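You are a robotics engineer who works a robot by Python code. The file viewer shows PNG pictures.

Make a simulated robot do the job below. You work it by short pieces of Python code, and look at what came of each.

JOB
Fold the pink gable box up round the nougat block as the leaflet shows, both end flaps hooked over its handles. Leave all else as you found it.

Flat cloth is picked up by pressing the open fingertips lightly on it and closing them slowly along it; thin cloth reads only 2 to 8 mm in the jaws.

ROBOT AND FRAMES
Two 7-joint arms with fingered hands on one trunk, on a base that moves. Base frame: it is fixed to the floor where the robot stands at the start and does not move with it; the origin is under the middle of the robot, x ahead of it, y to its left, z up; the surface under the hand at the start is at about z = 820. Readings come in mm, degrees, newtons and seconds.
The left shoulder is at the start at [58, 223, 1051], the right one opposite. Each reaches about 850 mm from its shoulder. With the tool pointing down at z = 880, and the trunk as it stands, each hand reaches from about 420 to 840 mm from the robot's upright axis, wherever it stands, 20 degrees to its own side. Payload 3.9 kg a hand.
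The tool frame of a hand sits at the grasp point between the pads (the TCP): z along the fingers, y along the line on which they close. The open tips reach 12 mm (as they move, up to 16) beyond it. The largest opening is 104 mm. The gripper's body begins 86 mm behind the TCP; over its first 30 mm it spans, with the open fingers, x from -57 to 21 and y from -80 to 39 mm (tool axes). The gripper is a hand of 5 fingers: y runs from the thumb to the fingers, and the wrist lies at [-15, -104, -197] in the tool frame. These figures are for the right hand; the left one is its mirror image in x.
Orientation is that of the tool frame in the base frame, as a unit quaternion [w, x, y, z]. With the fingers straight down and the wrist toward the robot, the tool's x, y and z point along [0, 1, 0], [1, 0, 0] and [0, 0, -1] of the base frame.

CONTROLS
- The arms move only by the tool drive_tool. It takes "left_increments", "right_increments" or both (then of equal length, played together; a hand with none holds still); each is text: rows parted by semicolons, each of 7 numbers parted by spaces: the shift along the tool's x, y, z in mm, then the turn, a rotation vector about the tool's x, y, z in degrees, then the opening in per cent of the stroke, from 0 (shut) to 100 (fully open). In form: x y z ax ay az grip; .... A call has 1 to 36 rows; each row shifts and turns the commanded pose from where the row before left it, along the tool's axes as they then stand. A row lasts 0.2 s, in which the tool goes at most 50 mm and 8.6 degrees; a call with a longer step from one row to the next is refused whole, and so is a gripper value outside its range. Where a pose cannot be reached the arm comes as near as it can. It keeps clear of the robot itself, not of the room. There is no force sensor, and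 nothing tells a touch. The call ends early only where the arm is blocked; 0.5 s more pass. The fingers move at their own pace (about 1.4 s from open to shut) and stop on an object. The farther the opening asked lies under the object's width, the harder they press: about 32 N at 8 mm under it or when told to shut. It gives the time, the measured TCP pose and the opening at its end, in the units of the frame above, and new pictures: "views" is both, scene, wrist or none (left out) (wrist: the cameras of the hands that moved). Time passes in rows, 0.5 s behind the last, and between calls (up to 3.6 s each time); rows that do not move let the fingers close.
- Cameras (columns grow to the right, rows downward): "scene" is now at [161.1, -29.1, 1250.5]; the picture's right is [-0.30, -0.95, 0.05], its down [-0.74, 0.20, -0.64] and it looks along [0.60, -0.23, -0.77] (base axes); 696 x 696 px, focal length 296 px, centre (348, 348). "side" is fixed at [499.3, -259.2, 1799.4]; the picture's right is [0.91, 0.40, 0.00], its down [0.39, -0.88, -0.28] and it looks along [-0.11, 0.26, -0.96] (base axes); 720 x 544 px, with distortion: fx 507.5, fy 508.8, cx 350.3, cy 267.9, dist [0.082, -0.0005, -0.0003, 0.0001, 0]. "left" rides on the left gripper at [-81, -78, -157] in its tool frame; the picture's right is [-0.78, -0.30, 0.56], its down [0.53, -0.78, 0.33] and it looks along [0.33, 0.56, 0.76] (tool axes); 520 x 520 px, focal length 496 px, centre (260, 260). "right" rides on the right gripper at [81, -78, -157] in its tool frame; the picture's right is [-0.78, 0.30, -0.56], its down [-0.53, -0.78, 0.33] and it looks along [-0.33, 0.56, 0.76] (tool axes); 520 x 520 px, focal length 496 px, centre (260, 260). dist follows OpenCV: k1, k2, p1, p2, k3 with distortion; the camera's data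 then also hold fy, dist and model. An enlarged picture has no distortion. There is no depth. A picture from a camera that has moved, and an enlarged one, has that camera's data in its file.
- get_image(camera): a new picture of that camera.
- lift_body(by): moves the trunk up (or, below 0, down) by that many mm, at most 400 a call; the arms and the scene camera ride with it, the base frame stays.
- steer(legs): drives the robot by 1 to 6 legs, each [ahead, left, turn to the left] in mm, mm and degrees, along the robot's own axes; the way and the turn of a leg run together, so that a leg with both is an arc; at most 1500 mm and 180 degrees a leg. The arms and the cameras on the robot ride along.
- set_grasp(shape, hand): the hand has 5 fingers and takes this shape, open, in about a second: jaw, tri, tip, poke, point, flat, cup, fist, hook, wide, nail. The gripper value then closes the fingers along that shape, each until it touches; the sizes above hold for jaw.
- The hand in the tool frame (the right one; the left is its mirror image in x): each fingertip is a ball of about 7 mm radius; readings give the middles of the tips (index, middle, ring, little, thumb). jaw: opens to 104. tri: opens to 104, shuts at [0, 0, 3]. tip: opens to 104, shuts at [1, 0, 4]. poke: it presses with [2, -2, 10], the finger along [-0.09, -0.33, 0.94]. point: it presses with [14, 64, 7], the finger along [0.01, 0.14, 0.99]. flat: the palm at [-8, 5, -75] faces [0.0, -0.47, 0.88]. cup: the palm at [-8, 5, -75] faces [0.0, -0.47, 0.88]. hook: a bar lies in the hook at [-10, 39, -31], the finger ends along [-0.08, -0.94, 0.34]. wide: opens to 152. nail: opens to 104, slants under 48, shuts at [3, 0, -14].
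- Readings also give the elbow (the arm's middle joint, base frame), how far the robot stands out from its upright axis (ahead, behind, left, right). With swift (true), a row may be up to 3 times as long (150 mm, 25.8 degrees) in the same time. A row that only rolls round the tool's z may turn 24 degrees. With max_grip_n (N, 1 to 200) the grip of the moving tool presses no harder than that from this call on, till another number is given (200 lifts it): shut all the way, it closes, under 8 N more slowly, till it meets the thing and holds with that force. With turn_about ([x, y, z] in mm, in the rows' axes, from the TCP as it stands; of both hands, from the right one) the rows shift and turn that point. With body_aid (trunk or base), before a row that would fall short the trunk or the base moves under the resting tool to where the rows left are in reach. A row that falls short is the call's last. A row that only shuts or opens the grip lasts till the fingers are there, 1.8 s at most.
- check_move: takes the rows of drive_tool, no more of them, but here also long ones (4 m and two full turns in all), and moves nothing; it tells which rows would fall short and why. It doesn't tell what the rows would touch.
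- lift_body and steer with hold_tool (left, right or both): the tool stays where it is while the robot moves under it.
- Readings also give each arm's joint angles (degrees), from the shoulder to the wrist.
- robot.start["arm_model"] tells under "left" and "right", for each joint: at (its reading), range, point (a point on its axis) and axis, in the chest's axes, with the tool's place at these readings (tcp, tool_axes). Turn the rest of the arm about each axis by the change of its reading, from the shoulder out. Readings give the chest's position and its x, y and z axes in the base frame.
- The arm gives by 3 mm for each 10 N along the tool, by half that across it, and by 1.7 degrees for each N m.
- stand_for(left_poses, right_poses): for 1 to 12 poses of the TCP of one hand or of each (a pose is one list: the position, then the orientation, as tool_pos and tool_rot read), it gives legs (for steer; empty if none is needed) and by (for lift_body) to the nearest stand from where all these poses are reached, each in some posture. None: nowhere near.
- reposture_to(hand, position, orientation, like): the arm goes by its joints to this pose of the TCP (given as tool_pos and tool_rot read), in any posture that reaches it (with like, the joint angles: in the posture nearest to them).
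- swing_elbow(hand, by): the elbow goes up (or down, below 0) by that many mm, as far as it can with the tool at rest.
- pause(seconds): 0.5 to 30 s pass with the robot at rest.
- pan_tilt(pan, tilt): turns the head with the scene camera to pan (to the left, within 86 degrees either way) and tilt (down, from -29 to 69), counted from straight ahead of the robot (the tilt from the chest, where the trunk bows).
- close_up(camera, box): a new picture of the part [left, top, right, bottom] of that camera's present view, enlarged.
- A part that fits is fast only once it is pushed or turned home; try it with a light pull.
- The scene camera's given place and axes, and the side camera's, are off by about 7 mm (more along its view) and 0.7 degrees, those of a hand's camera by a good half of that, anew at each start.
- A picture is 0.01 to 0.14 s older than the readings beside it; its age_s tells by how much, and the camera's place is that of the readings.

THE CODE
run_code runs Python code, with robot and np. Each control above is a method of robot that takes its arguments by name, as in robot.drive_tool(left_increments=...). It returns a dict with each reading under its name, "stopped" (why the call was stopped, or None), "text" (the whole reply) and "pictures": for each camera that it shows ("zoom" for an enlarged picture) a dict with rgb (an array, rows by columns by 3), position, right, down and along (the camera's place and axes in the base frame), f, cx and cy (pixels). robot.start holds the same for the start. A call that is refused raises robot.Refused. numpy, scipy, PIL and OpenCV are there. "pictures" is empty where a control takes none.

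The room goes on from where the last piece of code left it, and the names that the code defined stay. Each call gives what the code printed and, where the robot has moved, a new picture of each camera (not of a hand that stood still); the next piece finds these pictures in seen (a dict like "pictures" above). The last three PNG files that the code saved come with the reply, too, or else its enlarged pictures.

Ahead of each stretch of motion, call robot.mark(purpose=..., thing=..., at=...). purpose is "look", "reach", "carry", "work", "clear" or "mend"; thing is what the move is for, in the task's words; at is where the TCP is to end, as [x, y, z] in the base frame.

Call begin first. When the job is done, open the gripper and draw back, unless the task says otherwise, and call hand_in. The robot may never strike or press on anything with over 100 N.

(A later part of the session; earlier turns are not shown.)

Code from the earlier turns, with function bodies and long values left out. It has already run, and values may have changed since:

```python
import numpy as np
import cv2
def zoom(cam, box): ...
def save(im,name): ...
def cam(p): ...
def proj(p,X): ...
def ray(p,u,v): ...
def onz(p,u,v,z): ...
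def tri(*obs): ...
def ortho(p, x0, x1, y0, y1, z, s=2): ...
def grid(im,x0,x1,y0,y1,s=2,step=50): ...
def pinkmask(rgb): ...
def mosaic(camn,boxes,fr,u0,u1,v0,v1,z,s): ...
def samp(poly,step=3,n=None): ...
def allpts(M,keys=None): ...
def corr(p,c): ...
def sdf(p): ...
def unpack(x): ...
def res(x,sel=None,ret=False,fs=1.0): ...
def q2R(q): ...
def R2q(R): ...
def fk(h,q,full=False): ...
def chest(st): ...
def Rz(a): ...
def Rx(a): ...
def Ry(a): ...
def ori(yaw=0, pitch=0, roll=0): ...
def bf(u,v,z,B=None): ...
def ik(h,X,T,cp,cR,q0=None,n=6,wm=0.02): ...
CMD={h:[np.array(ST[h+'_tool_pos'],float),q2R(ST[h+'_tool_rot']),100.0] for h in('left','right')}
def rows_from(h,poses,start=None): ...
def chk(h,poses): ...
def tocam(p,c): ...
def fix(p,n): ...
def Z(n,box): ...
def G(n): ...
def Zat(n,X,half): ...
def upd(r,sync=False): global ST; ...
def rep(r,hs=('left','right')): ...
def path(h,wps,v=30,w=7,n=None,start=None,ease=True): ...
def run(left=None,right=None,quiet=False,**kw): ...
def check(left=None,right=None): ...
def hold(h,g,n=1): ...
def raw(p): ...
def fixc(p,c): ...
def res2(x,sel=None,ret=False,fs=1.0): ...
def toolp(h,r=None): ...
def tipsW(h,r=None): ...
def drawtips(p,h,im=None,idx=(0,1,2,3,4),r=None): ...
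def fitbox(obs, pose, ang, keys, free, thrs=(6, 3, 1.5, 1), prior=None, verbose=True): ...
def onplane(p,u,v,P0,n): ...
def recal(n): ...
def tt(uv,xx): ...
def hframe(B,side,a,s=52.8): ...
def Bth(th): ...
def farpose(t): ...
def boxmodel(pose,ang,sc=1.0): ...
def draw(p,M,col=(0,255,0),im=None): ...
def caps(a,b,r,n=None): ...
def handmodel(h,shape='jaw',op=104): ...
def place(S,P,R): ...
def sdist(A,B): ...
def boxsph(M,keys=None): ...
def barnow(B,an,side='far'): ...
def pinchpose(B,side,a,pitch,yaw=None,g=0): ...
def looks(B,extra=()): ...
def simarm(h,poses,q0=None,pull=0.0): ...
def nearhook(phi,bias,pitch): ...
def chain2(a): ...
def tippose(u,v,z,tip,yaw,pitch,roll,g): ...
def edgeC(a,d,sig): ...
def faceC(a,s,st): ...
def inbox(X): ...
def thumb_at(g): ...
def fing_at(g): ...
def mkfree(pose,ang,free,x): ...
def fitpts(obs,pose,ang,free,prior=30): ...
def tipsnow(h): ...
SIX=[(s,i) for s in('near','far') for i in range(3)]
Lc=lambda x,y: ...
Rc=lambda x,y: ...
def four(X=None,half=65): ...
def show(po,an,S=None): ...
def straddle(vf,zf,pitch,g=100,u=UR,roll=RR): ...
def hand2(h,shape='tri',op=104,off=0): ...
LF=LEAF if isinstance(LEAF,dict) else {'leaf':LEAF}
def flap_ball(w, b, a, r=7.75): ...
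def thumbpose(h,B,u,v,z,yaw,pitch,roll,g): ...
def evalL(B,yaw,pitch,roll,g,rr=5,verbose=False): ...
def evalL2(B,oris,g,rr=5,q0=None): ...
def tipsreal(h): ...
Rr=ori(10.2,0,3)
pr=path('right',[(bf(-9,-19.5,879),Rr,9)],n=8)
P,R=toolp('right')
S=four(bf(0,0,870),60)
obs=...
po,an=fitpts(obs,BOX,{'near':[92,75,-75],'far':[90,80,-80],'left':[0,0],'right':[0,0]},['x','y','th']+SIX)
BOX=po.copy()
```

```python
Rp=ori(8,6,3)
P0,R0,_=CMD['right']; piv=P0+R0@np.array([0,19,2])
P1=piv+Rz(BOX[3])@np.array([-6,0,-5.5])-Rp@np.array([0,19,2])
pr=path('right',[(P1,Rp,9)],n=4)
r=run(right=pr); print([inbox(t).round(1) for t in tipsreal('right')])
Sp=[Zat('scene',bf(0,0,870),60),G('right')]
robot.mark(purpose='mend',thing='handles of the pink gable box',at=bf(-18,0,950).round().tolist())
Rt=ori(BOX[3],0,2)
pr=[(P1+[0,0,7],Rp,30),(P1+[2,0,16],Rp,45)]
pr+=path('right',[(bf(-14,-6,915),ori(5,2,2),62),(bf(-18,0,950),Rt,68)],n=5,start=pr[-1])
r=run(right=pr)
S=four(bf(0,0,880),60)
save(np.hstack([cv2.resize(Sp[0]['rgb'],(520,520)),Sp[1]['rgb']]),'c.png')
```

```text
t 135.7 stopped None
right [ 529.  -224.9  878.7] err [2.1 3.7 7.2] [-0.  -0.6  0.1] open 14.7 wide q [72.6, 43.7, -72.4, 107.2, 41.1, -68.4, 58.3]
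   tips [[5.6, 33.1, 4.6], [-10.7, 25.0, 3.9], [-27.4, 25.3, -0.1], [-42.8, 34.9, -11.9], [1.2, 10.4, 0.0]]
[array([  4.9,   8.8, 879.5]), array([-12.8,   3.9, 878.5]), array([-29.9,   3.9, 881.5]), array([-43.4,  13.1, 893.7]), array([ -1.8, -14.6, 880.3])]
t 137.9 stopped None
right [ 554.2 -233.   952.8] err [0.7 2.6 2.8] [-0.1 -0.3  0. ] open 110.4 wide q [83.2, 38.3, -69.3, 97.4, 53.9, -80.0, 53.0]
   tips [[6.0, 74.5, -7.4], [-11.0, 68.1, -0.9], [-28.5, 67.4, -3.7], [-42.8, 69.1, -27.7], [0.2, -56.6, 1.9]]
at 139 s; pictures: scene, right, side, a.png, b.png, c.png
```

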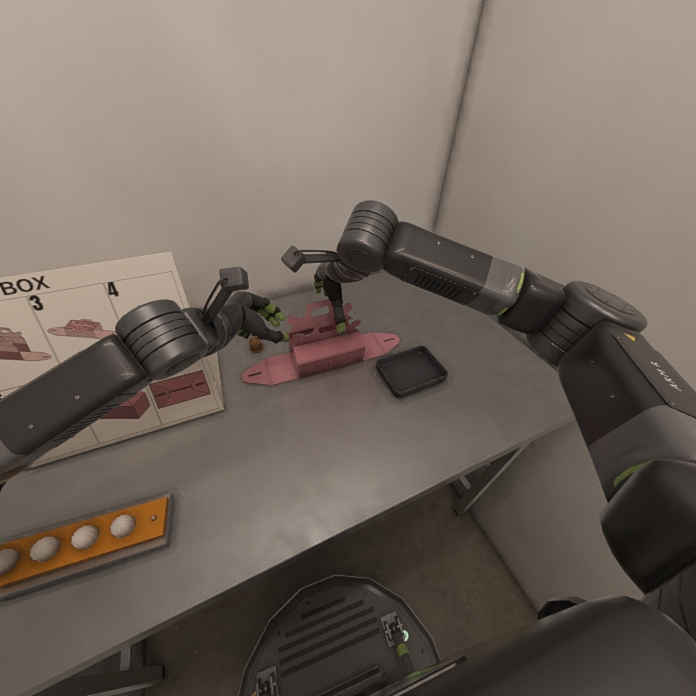

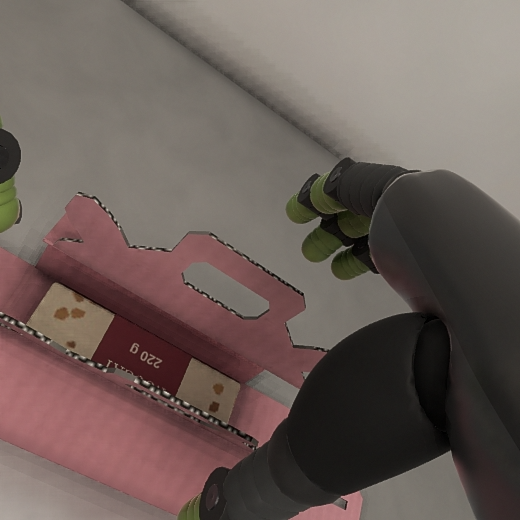

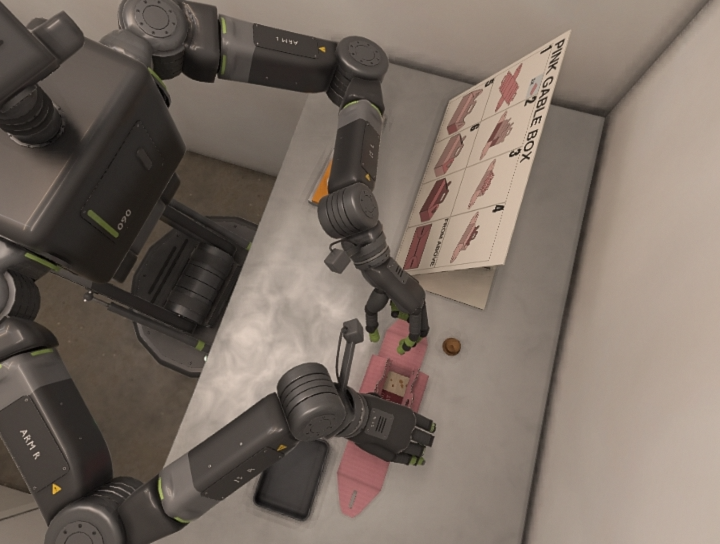

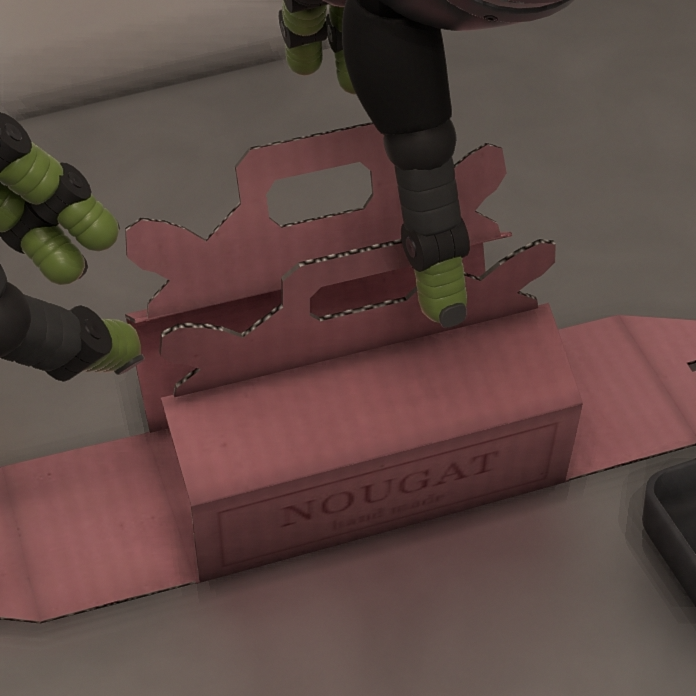

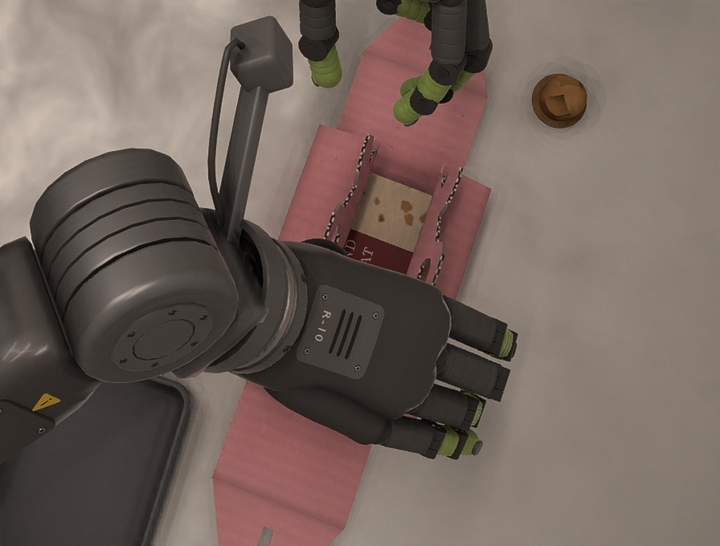

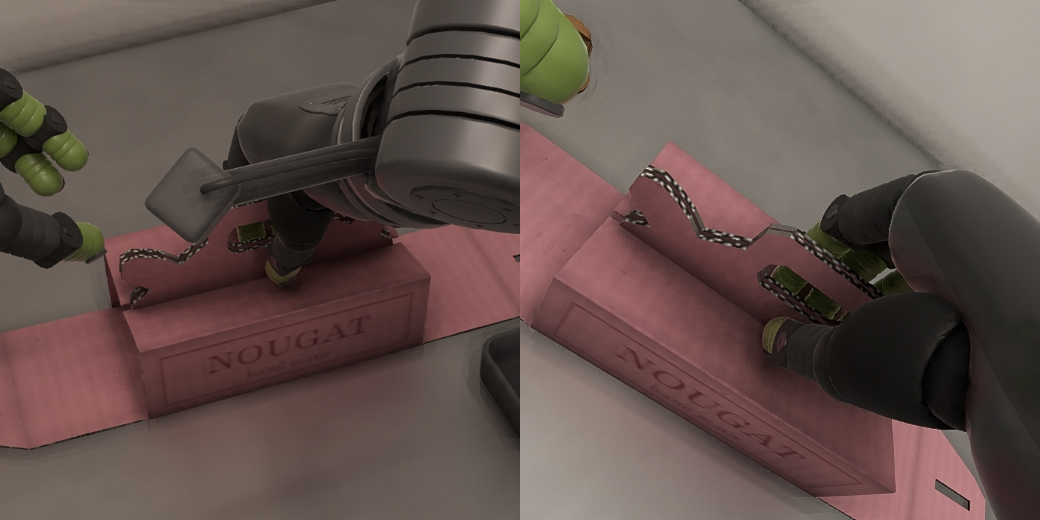

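```python
obs=[(S[0],'near_w1',0,(200,582)),(S[0],'near_w1',1,(192,504)),(S[0],'near_r1',1,(161,399)),(S[0],'near_w2',0,(568,480)),(S[0],'near_w2',1,(581,402)),(S[0],'near_r2',1,(548,305)),
(S[0],'near_h',10,(245,335)),(S[0],'far_w1',0,(150,433)),(S[0],'near_h',6,(161,333)),(S[0],'near_h',21,(556,242)),(S[0],'far_r1',1,(134,321)),(S[0],'far_h',10,(207,240)),(S[0],'far_h',6,(125,230)),(S[0],'far_h',13,(249,149)),(S[0],'far_h',21,(503,150)),(S[0],'far_r2',1,(511,234)),
(S[1],'near_w1',1,(319,126)),(S[1],'far_w1',1,(491,190)),(S[1],'near_h',6,(370,135)),(S[1],'far_h',6,(462,168)),(S[1],'right_w2',1,(213,476)),(S[1],'right_w1',1,(345,527)),
(S[2],'far_r1',1,(47,246)),(S[2],'far_h',10,(128,247)),(S[2],'far_h',17,(296,347)),(S[2],'far_h',13,(213,235))]
po,an=fitpts(obs,BOX,{'near':[75,70,-60],'far':[72,70,-60],'left':[0,0],'right':[0,0]},['x','y','th']+SIX)
BOX=po.copy(); AN=an; M=show(po,an,S)
print([inbox(t).round(1) for t in tipsreal('right')]); print(inbox(CMD['right'][0]))
```

```text
resid [0.9 0.3 0.1 1.1 1.6 0.7 0.7 0.9 0.7 1.  0.5 0.2 0.4 0.4 1.4 0.5 1.3 0.7
 0.8 1.1 1.5 2.3 3.  1.2 1.5 0.8]
[ 551.8 -218.3  821.3    3.3] {'near': array([ 79.,  76., -77.]), 'far': array([ 74.,  72., -66.]), 'left': array([0., 0.]), 'right': array([0., 0.])}
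near shoulder [ 75.  -51.7 875.7] base [ 75.  -15.  892.8] hole [ 15.7 -20.2 917.7] [ 15.7 -24.4 937.6] top [ 23.6 -27.2 951.4] ear [ 66.3 -23.4 933.1]
far shoulder [ 75.   56.6 874.6] base [ 75.   23.2 897.4] hole [ 15.7  27.6 922.4] [ 15.7  31.2 942.4] top [ 23.6  33.7 956.3] ear [ 66.3  30.4 938. ]
[array([ -7.1,  70.5, 957.1]), array([-23.7,  62.6, 951.1]), array([-39.6,  61.7, 953.2]), array([-56.9,  66.6, 978.2]), array([-12.9, -57. , 951.5])]
[-1.74090485e+01  7.06599129e-01  9.50000000e+02]
at 139 s; pictures: scene, side, a.png, b.png, c.png
```

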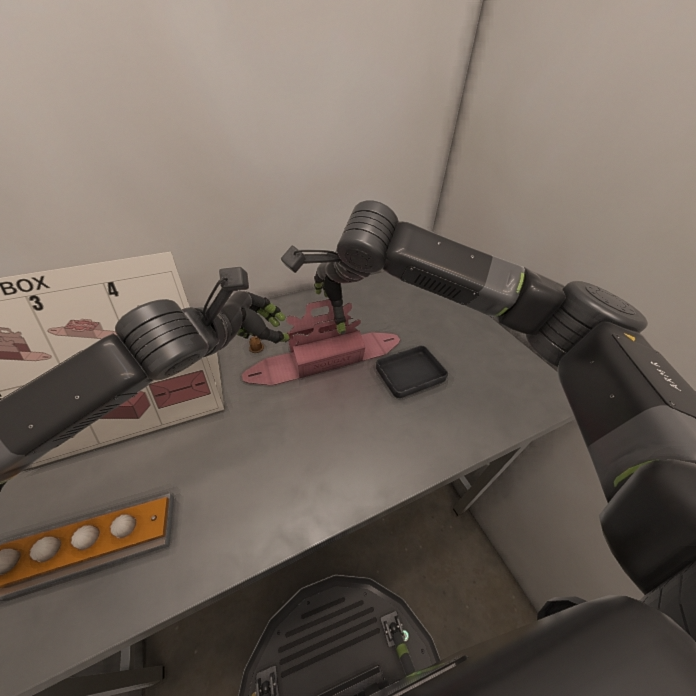

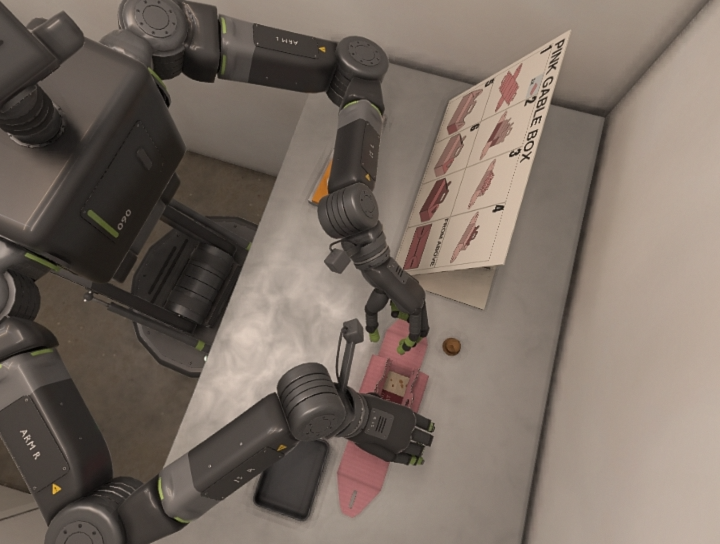

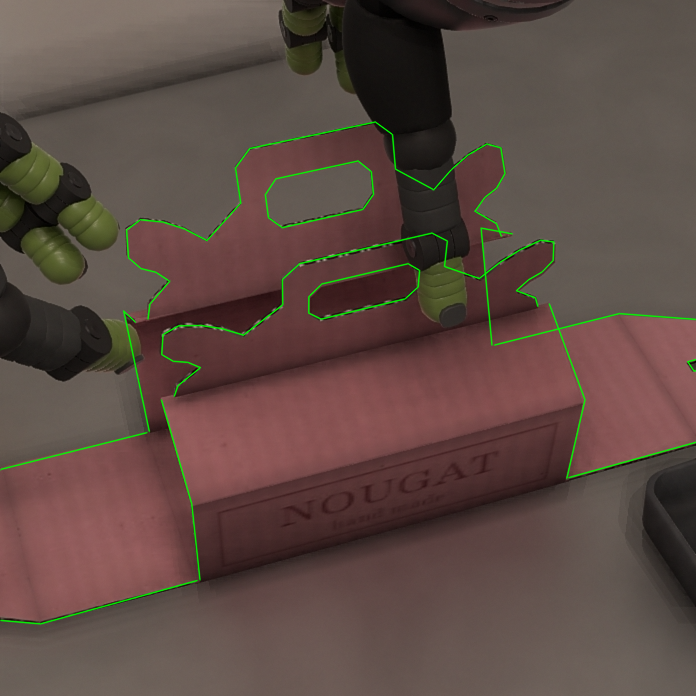

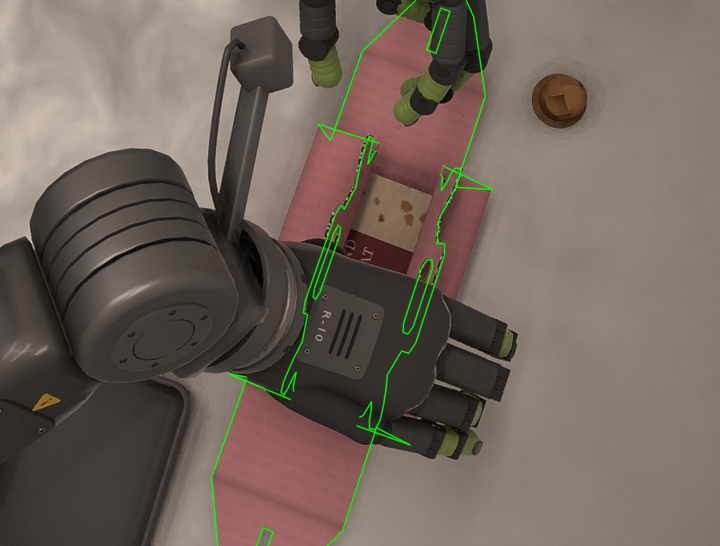

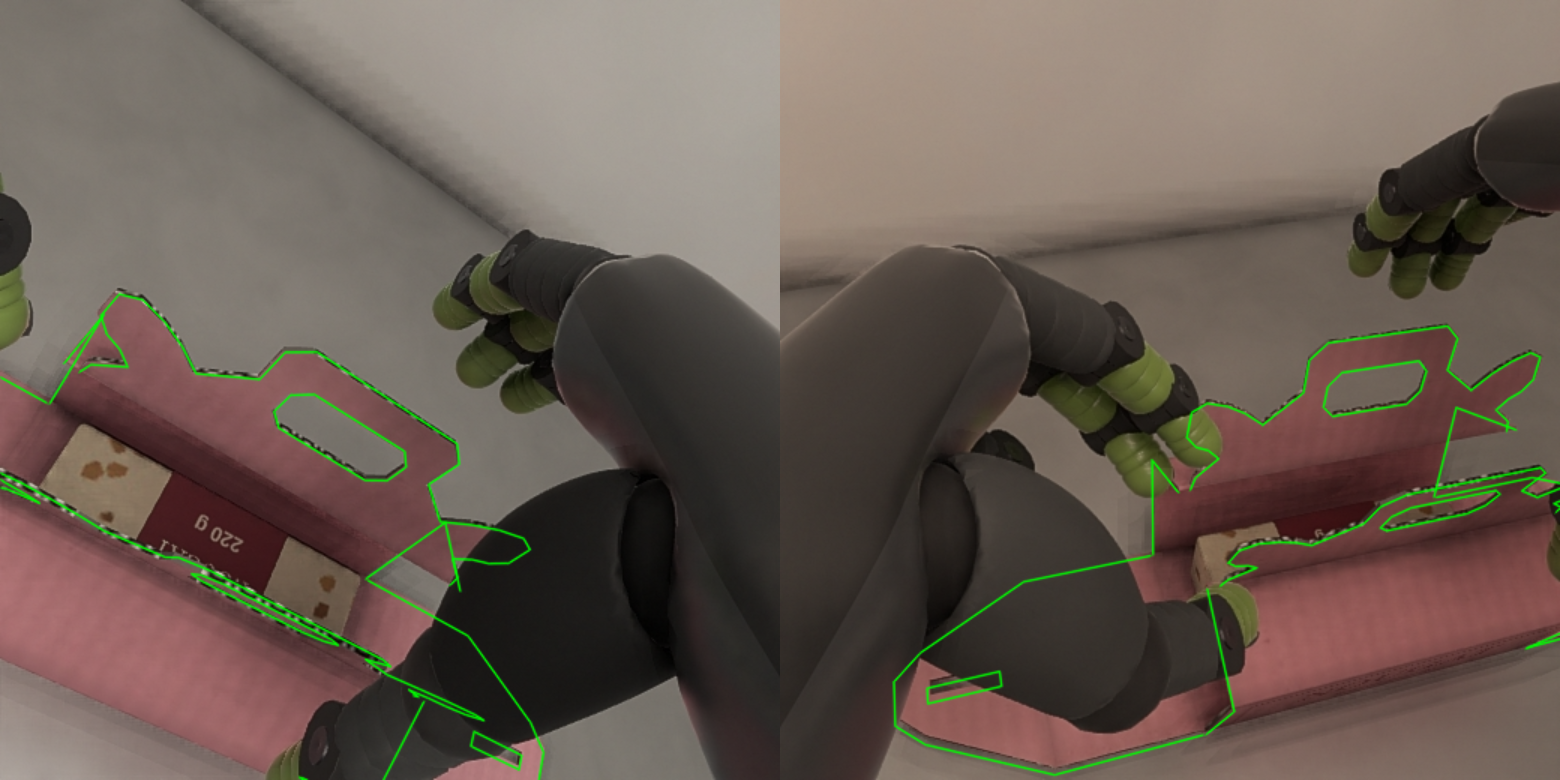

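```python
robot.mark(purpose='reach',thing='handles of the pink gable box',at=bf(-19,2,900).round().tolist())
r=robot.set_grasp(shape='tri',hand='right'); upd(r); CMD['right'][2]=100
Rt=ori(BOX[3],3,1)
pr=path('right',[(bf(-19,4,906),Rt,100)],v=14)
pr+=[(bf(-19,v,z),Rt,g) for v,z,g in((4,905.5,80),(4,905,60),(3.5,904,42),(3,902.5,26),(2.5,901,12),(2,900,0),(2,899.5,0),(2,899.5,0))]
r=run(right=pr,max_grip_n=30)
P,R=toolp('right'); print([(R.T@(x-P)).round(0) for x in tipsreal('right')]); print([inbox(t).round(1) for t in tipsreal('right')])
S=four(bf(0,0,875),60)
```

```text
t 144.1 stopped None
right [ 556.4 -235.8  899.9] err [1.5 1.3 0.4] [-0.2 -0.2  0.1] open 13.2 tri q [78.2, 39.8, -72.8, 99.6, 46.1, -74.1, 56.5]
   tips [[8.0, 9.6, 2.8], [-9.1, 10.2, 1.5], [-24.8, -5.4, -63.2], [-36.2, -6.2, -68.7], [2.4, -3.2, -3.1]]
[array([11., 11.,  2.]), array([-6., 11.,  1.]), array([-23.,  -6., -63.]), array([-35.,  -6., -70.]), array([ 4., -3., -2.])]
[array([ -6.2,  14.3, 898.4]), array([-25.2,  14.3, 899.5]), array([-41.9,  -5.9, 962.5]), array([-53.9,  -6.6, 968.5]), array([-1.340e+01,  9.000e-01,  9.014e+02])]
at 144 s; pictures: scene, right, side, a.png, b.png, c.png
```

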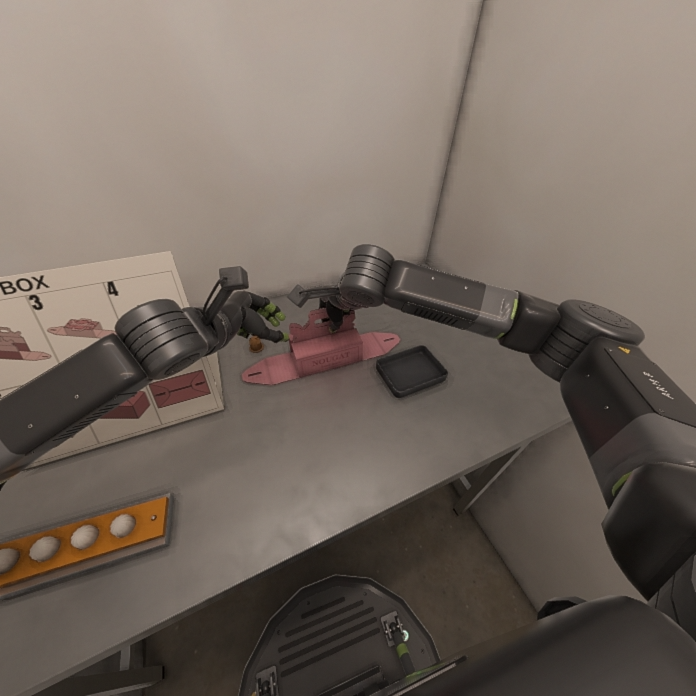

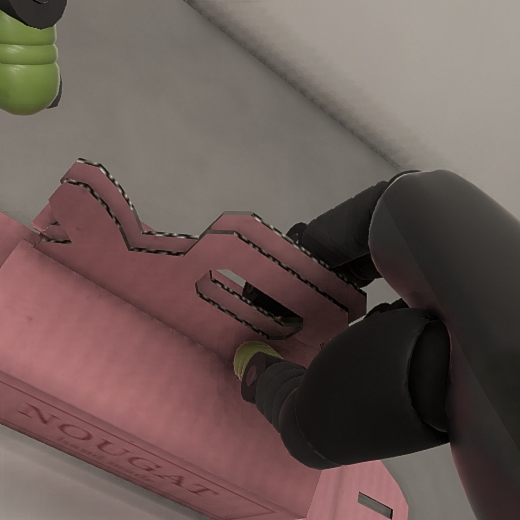

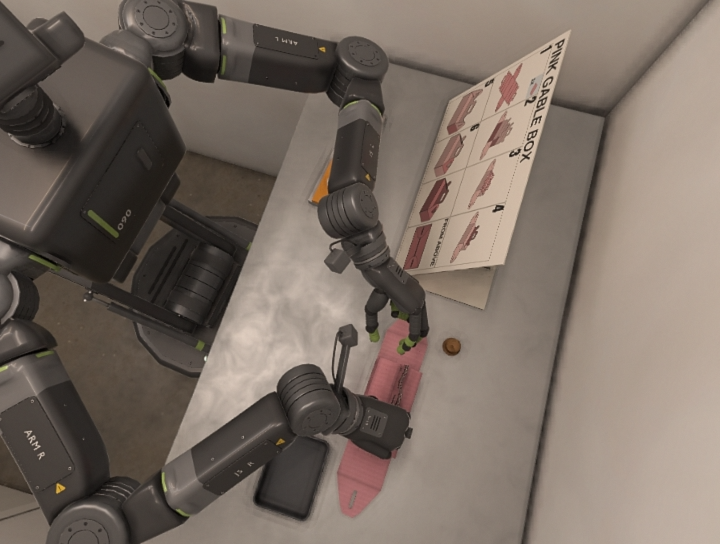

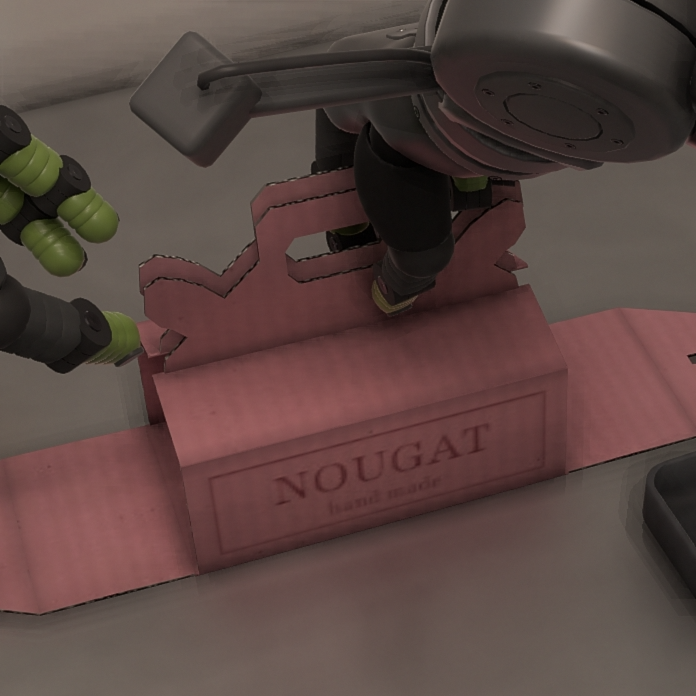

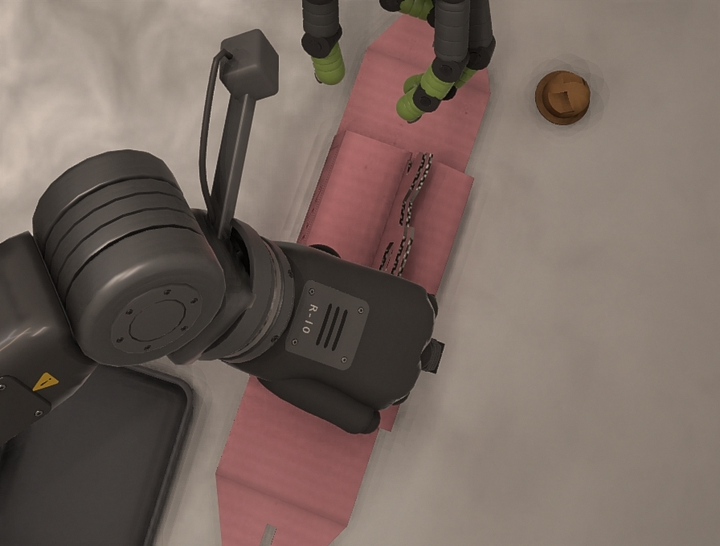

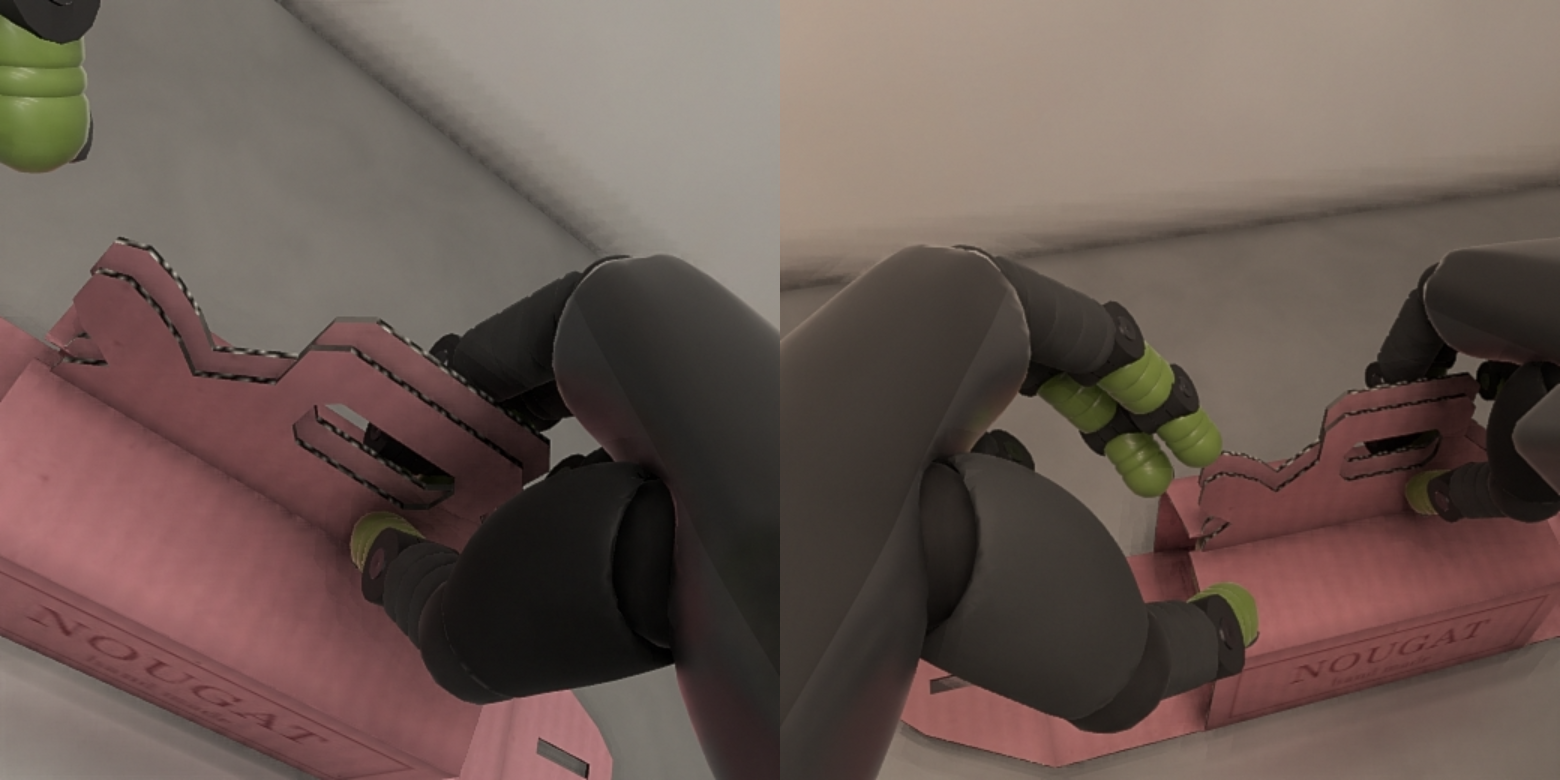

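```python
S=four(bf(0,0,875),60)
obs=[(S[0],'near_w1',0,(199,574)),(S[0],'near_w1',1,(182,467)),(S[0],'near_r1',1,(153,376)),(S[0],'near_w2',0,(567,473)),(S[0],'near_w2',1,(567,368)),(S[0],'near_r2',1,(529,284)),
(S[0],'near_h',10,(223,297)),(S[0],'far_w1',0,(150,425)),(S[0],'near_h',6,(144,288)),(S[0],'far_h',10,(221,276)),(S[0],'far_h',6,(139,266)),(S[0],'far_h',13,(267,184)),(S[0],'near_h',13,(270,207)),
(S[1],'near_w1',1,(345,130)),(S[1],'far_w1',1,(473,177)),(S[1],'far_w2',1,(391,431)),(S[1],'near_h',6,(425,153)),(S[1],'far_h',6,(431,153)),(S[1],'right_w2',1,(216,473)),(S[1],'right_w1',1,(348,525)),
(S[2],'near_h',10,Rc(193,374)),(S[2],'far_h',10,Rc(216,349)),(S[2],'near_h',13,Rc(355,349)),(S[2],'far_h',13,Rc(380,321)),(S[2],'near_r1',1,Rc(30,360)),(S[3],'near_h',10,Lc(1277,488)),(S[3],'far_h',10,Lc(1275,470)),(S[3],'near_w1',0,Lc(1206,728))]
po,an=fitpts(obs,BOX,{'near':[90,75,-75],'far':[88,70,-68],'left':[0,0],'right':[0,0]},['x','y','th']+SIX)
BOX=po.copy(); AN=an; M=show(po,an,S)
print([inbox(t).round(1) for t in tipsreal('right')]); print(inbox(CMD['right'][0]))
```

```text
resid [1.1 1.  0.6 1.5 1.6 0.5 0.8 1.2 0.5 1.  0.6 0.9 0.8 0.3 0.4 1.1 1.  1.
 1.1 1.6 0.5 1.2 1.4 1.2 1.5 1.3 1.1 2.1]
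[ 552.4 -218.2  821.3    3.3] {'near': array([ 94.,  75., -71.]), 'far': array([ 89.,  68., -75.]), 'left': array([0., 0.]), 'right': array([0., 0.])}
near shoulder [ 75.  -37.4 876.6] base [ 75.    2.3 884.4] hole [ 15.7   6.  909.5] [ 15.7   8.9 929.6] top [ 23.6  11.  943.5] ear [ 66.3   8.3 925.1]
far shoulder [ 75.   42.6 876.7] base [ 75.    5.3 892.6] hole [ 15.7   8.8 917.7] [ 15.7  11.5 937.8] top [ 23.6  13.5 951.8] ear [ 66.3  10.9 933.4]
[array([ -6.2,  13.8, 898.4]), array([-25.3,  13.7, 899.5]), array([-42. ,  -5.4, 964.5]), array([-53.9,  -7.1, 968.5]), array([-1.350e+01,  4.000e-01,  9.014e+02])]
[-19.05285712   1.47247731 899.5       ]
at 144 s; pictures: scene, side, a.png, b.png, c.png
```

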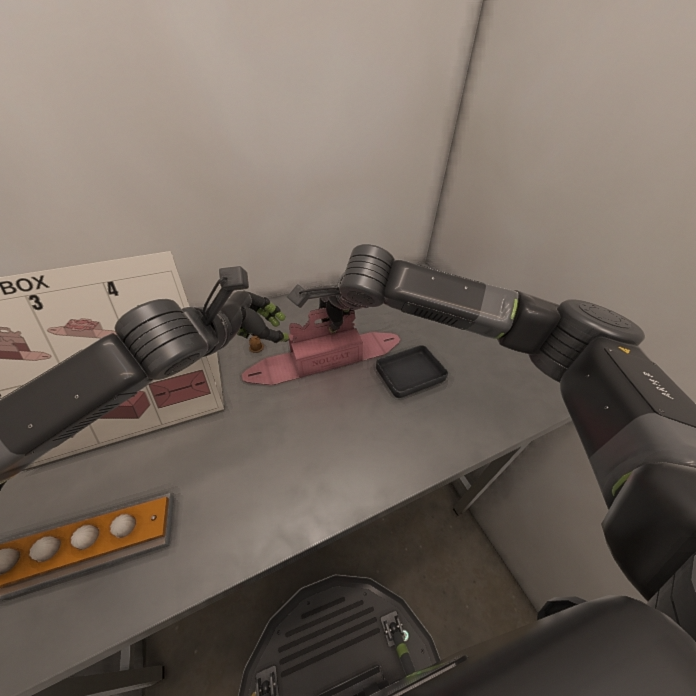

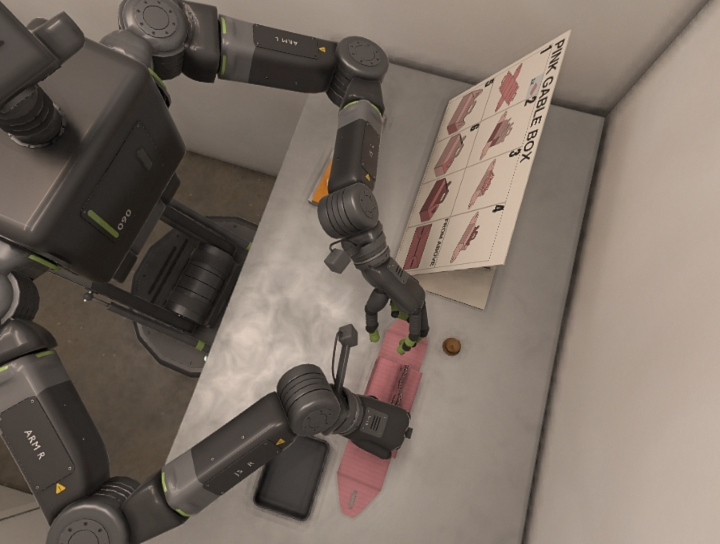

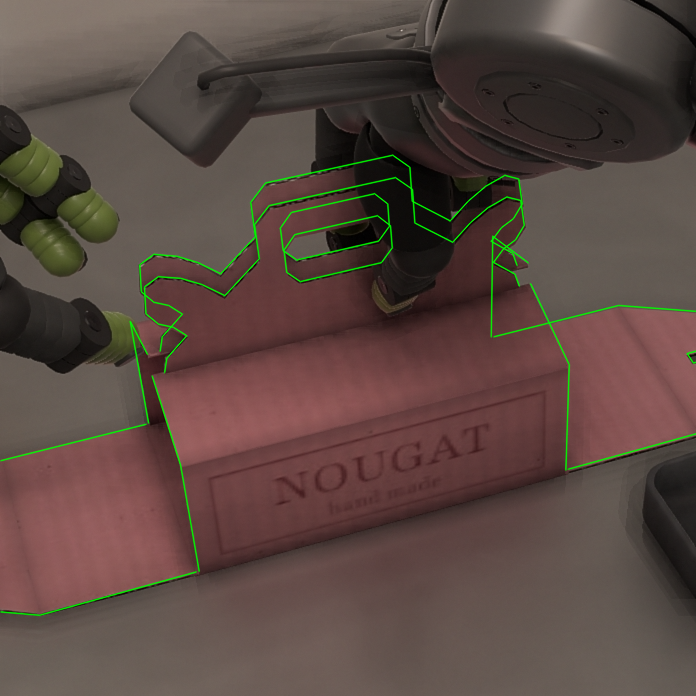

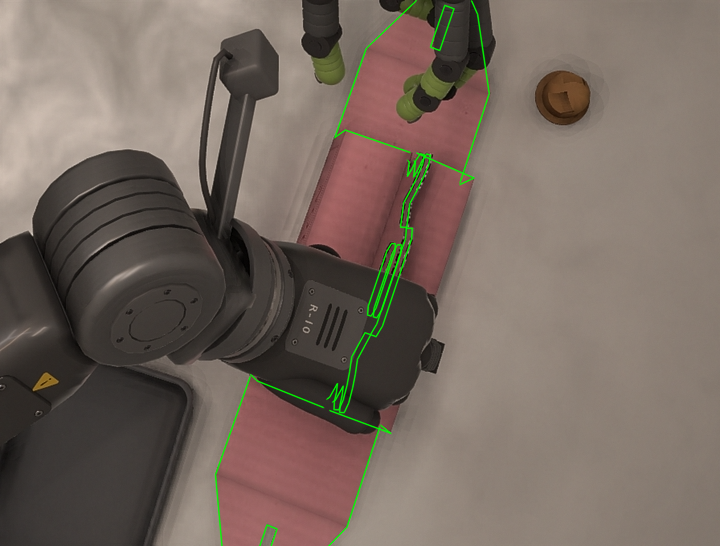

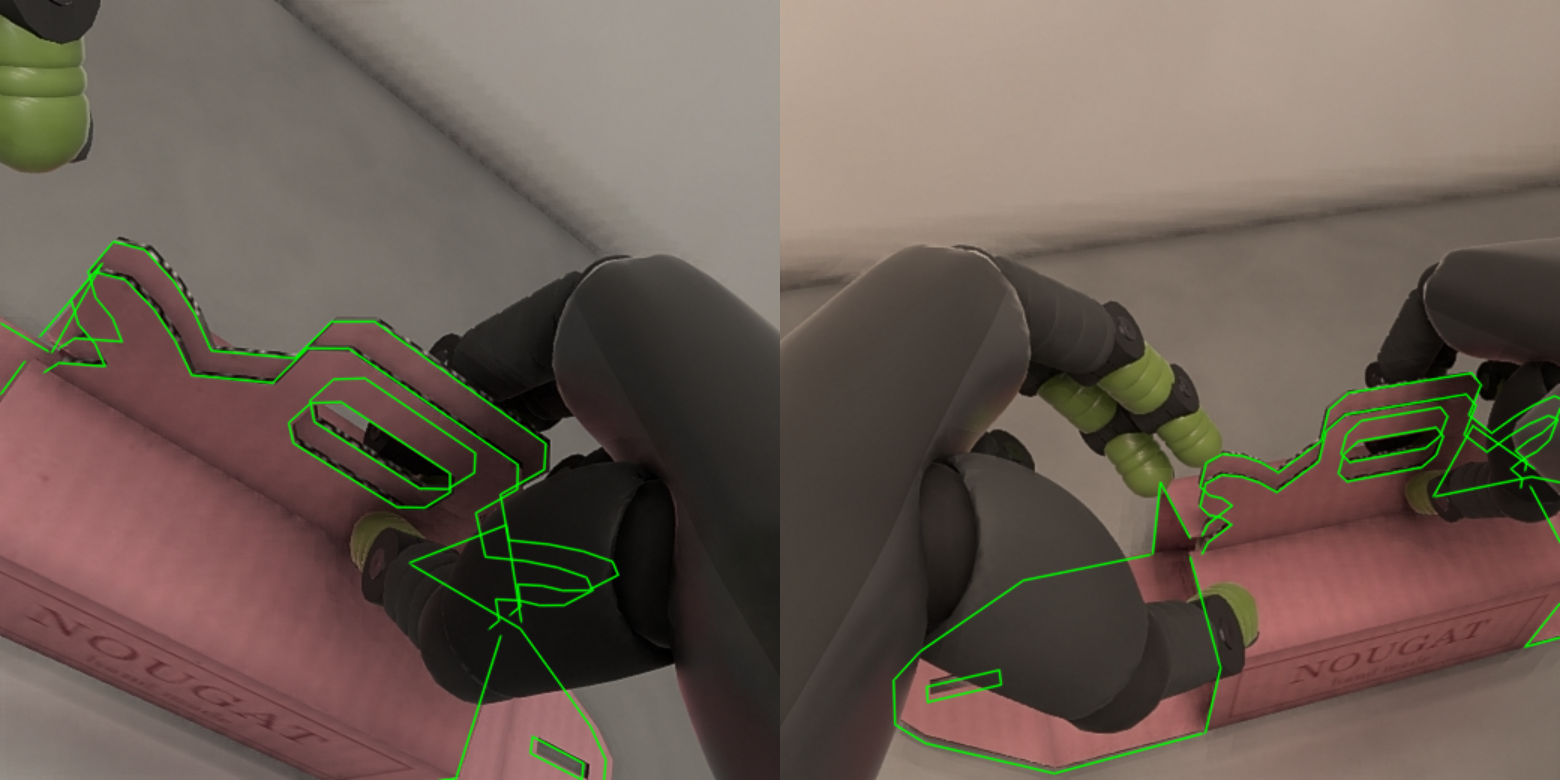

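```python
B1=np.array([552,-255,821.3,13.0])
# right hand: same pose relative to the box, lifted and tipped 4 deg so the left end is higher
qr=inbox(CMD['right'][0])
Rl=ori(B1[3],3,5)
wr=[(bf(qr[0],qr[1],912),ori(BOX[3],3,2),0,8),(bf(qr[0],qr[1],926,B1),Rl,0)]
pr=path('right',wr,v=12,w=3)
O0=(-15,35,-15); GL=70
pre=thumbpose('left',B1,176,-47,837,*O0,GL)
mid=thumbpose('left',B1,178,-62,880,-14,28,-22,GL)
pl=path('left',[mid,pre+(15,)],v=22,w=5)
n=max(len(pl),len(pr)); print(len(pl),len(pr)); pr2=pr+[pr[-1]]*(n-len(pr))
for k in range(n):
    PL=place(hand2('left','tri',pl[k][2]*1.04),*pl[k][:2]); f=min(1,k/(len(pr)-1)); Bk=BOX+(B1-BOX)*f; Bk[2]=821.3+20*f
    print(k,sdist(PL,place(hand2('right','tri',3,4),*pr2[k][:2])),sdist(PL,LF)[0],sdist(PL,boxsph(boxmodel(Bk,AN))))
sa=simarm('left',pl); print([x[1] for x in sa[::3]],sa[-1]); check(left=pl,right=pr2)
```

```text
10 6
0 (52.7, 'thenar', 'cam') 57.4 (43.7, 'fing', 'far_h')
1 (61.5, 'cam', 'cam') 57.7 (46.3, 'fing', 'far_h')
2 (66.8, 'cam', 'cam') 54.5 (53.0, 'fing', 'far_h')
3 (79.9, 'cam', 'cam') 50.7 (63.3, 'fing', 'far_h')
4 (98.6, 'cam', 'cam') 47.9 (68.0, 'tpad', 'left_g')
5 (111.0, 'cam', 'cam') 46.2 (52.0, 'tpad', 'left_g')
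6 (116.6, 'cam', 'cam') 45.1 (41.1, 'tpad', 'left_g')
7 (124.3, 'cam', 'cam') 42.3 (29.4, 'tpad', 'left_g')
8 (133.1, 'cam', 'cam') 39.4 (18.6, 'tpad', 'left_g')
9 (138.0, 'cam', 'cam') 38.6 (15.0, 'tpad', 'left_g')
[array([ 278.,  283., 1012.]), array([268., 289., 996.]), array([266., 273., 976.]), array([264., 260., 962.])] (array([ 63.,  25., -87., 112., -13., -80., 101.]), array([264., 260., 962.]), array([304., -40., 958.]))
10 rows: ['every row is in reach']
at 144 s; pictures: scene, side
```

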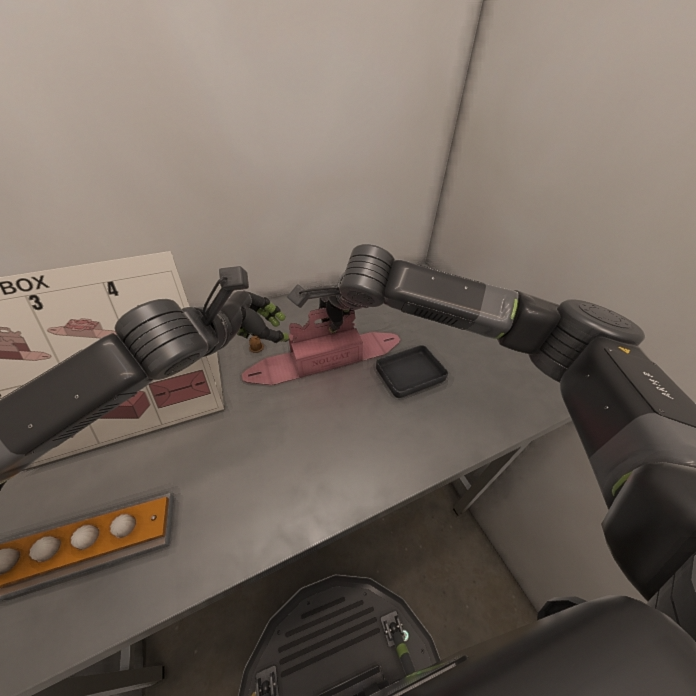

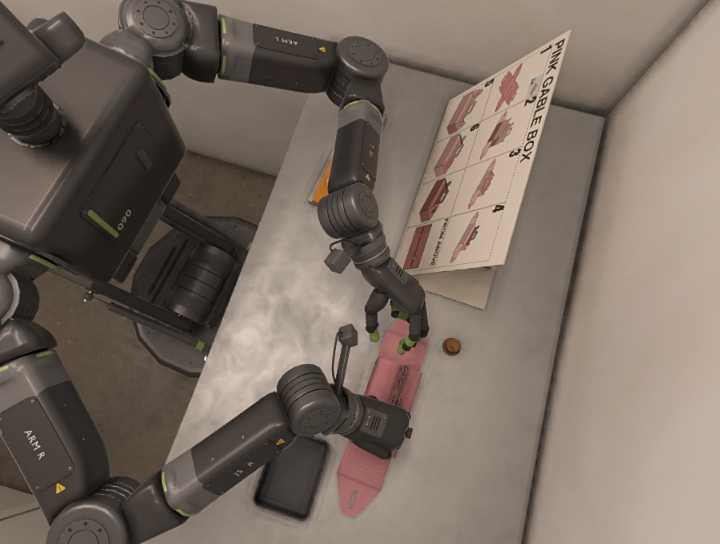

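```python
X,er=tri((G('scene'),122,525),(G('side'),333,182)); print('ball',X.round(),er)
robot.mark(purpose='carry',thing='pink gable box',at=wr[1][0].round().tolist())
r=run(left=pl,right=pr2); print(r['left_elbow'],r['right_elbow'])
BOXprev=BOX.copy(); BOX=B1.copy()
print([inbox(t).round(1) for t in tipsreal('left')])
S=four(bf(60,0,860),85)
```

```text
ball [289. 142. 858.] [0.0, 0.0]
t 146.9 stopped None
left [500.3 -88.1 860.8] err [-0.8  0.  -2.9] [ 0.5  0.4 -0. ] open 74.0 tri q [62.6, 25.1, -86.8, 112.2, -12.7, -79.8, 101.0]
   tips [[-8.7, 44.7, 3.9], [8.2, 43.5, 3.7], [24.4, -7.5, -54.5], [36.1, -9.8, -62.0], [0.5, -45.5, 2.9]]
right [ 558.3 -271.3  927.6] err [0.6 1.9 1.6] [-0.1 -0.4  0. ] open 7.3 tri q [78.2, 47.1, -68.0, 97.7, 59.7, -65.5, 38.9]
   tips [[7.9, 9.6, 4.2], [-8.3, 9.8, 2.2], [-25.2, -4.0, -64.9], [-36.9, -6.4, -70.9], [2.0, -2.5, -1.2]]
[260.9, 260.6, 960.9] [236.9, -533.6, 1064.5]
[array([163. ,  22.6, 878.8]), array([179.6,  26.4, 874. ]), array([219.5, -40.2, 889.7]), array([232.5, -43.4, 891.8]), array([179.1, -50. , 829.3])]
at 147 s; pictures: scene, right, left, side, a.png, b.png, c.png
```

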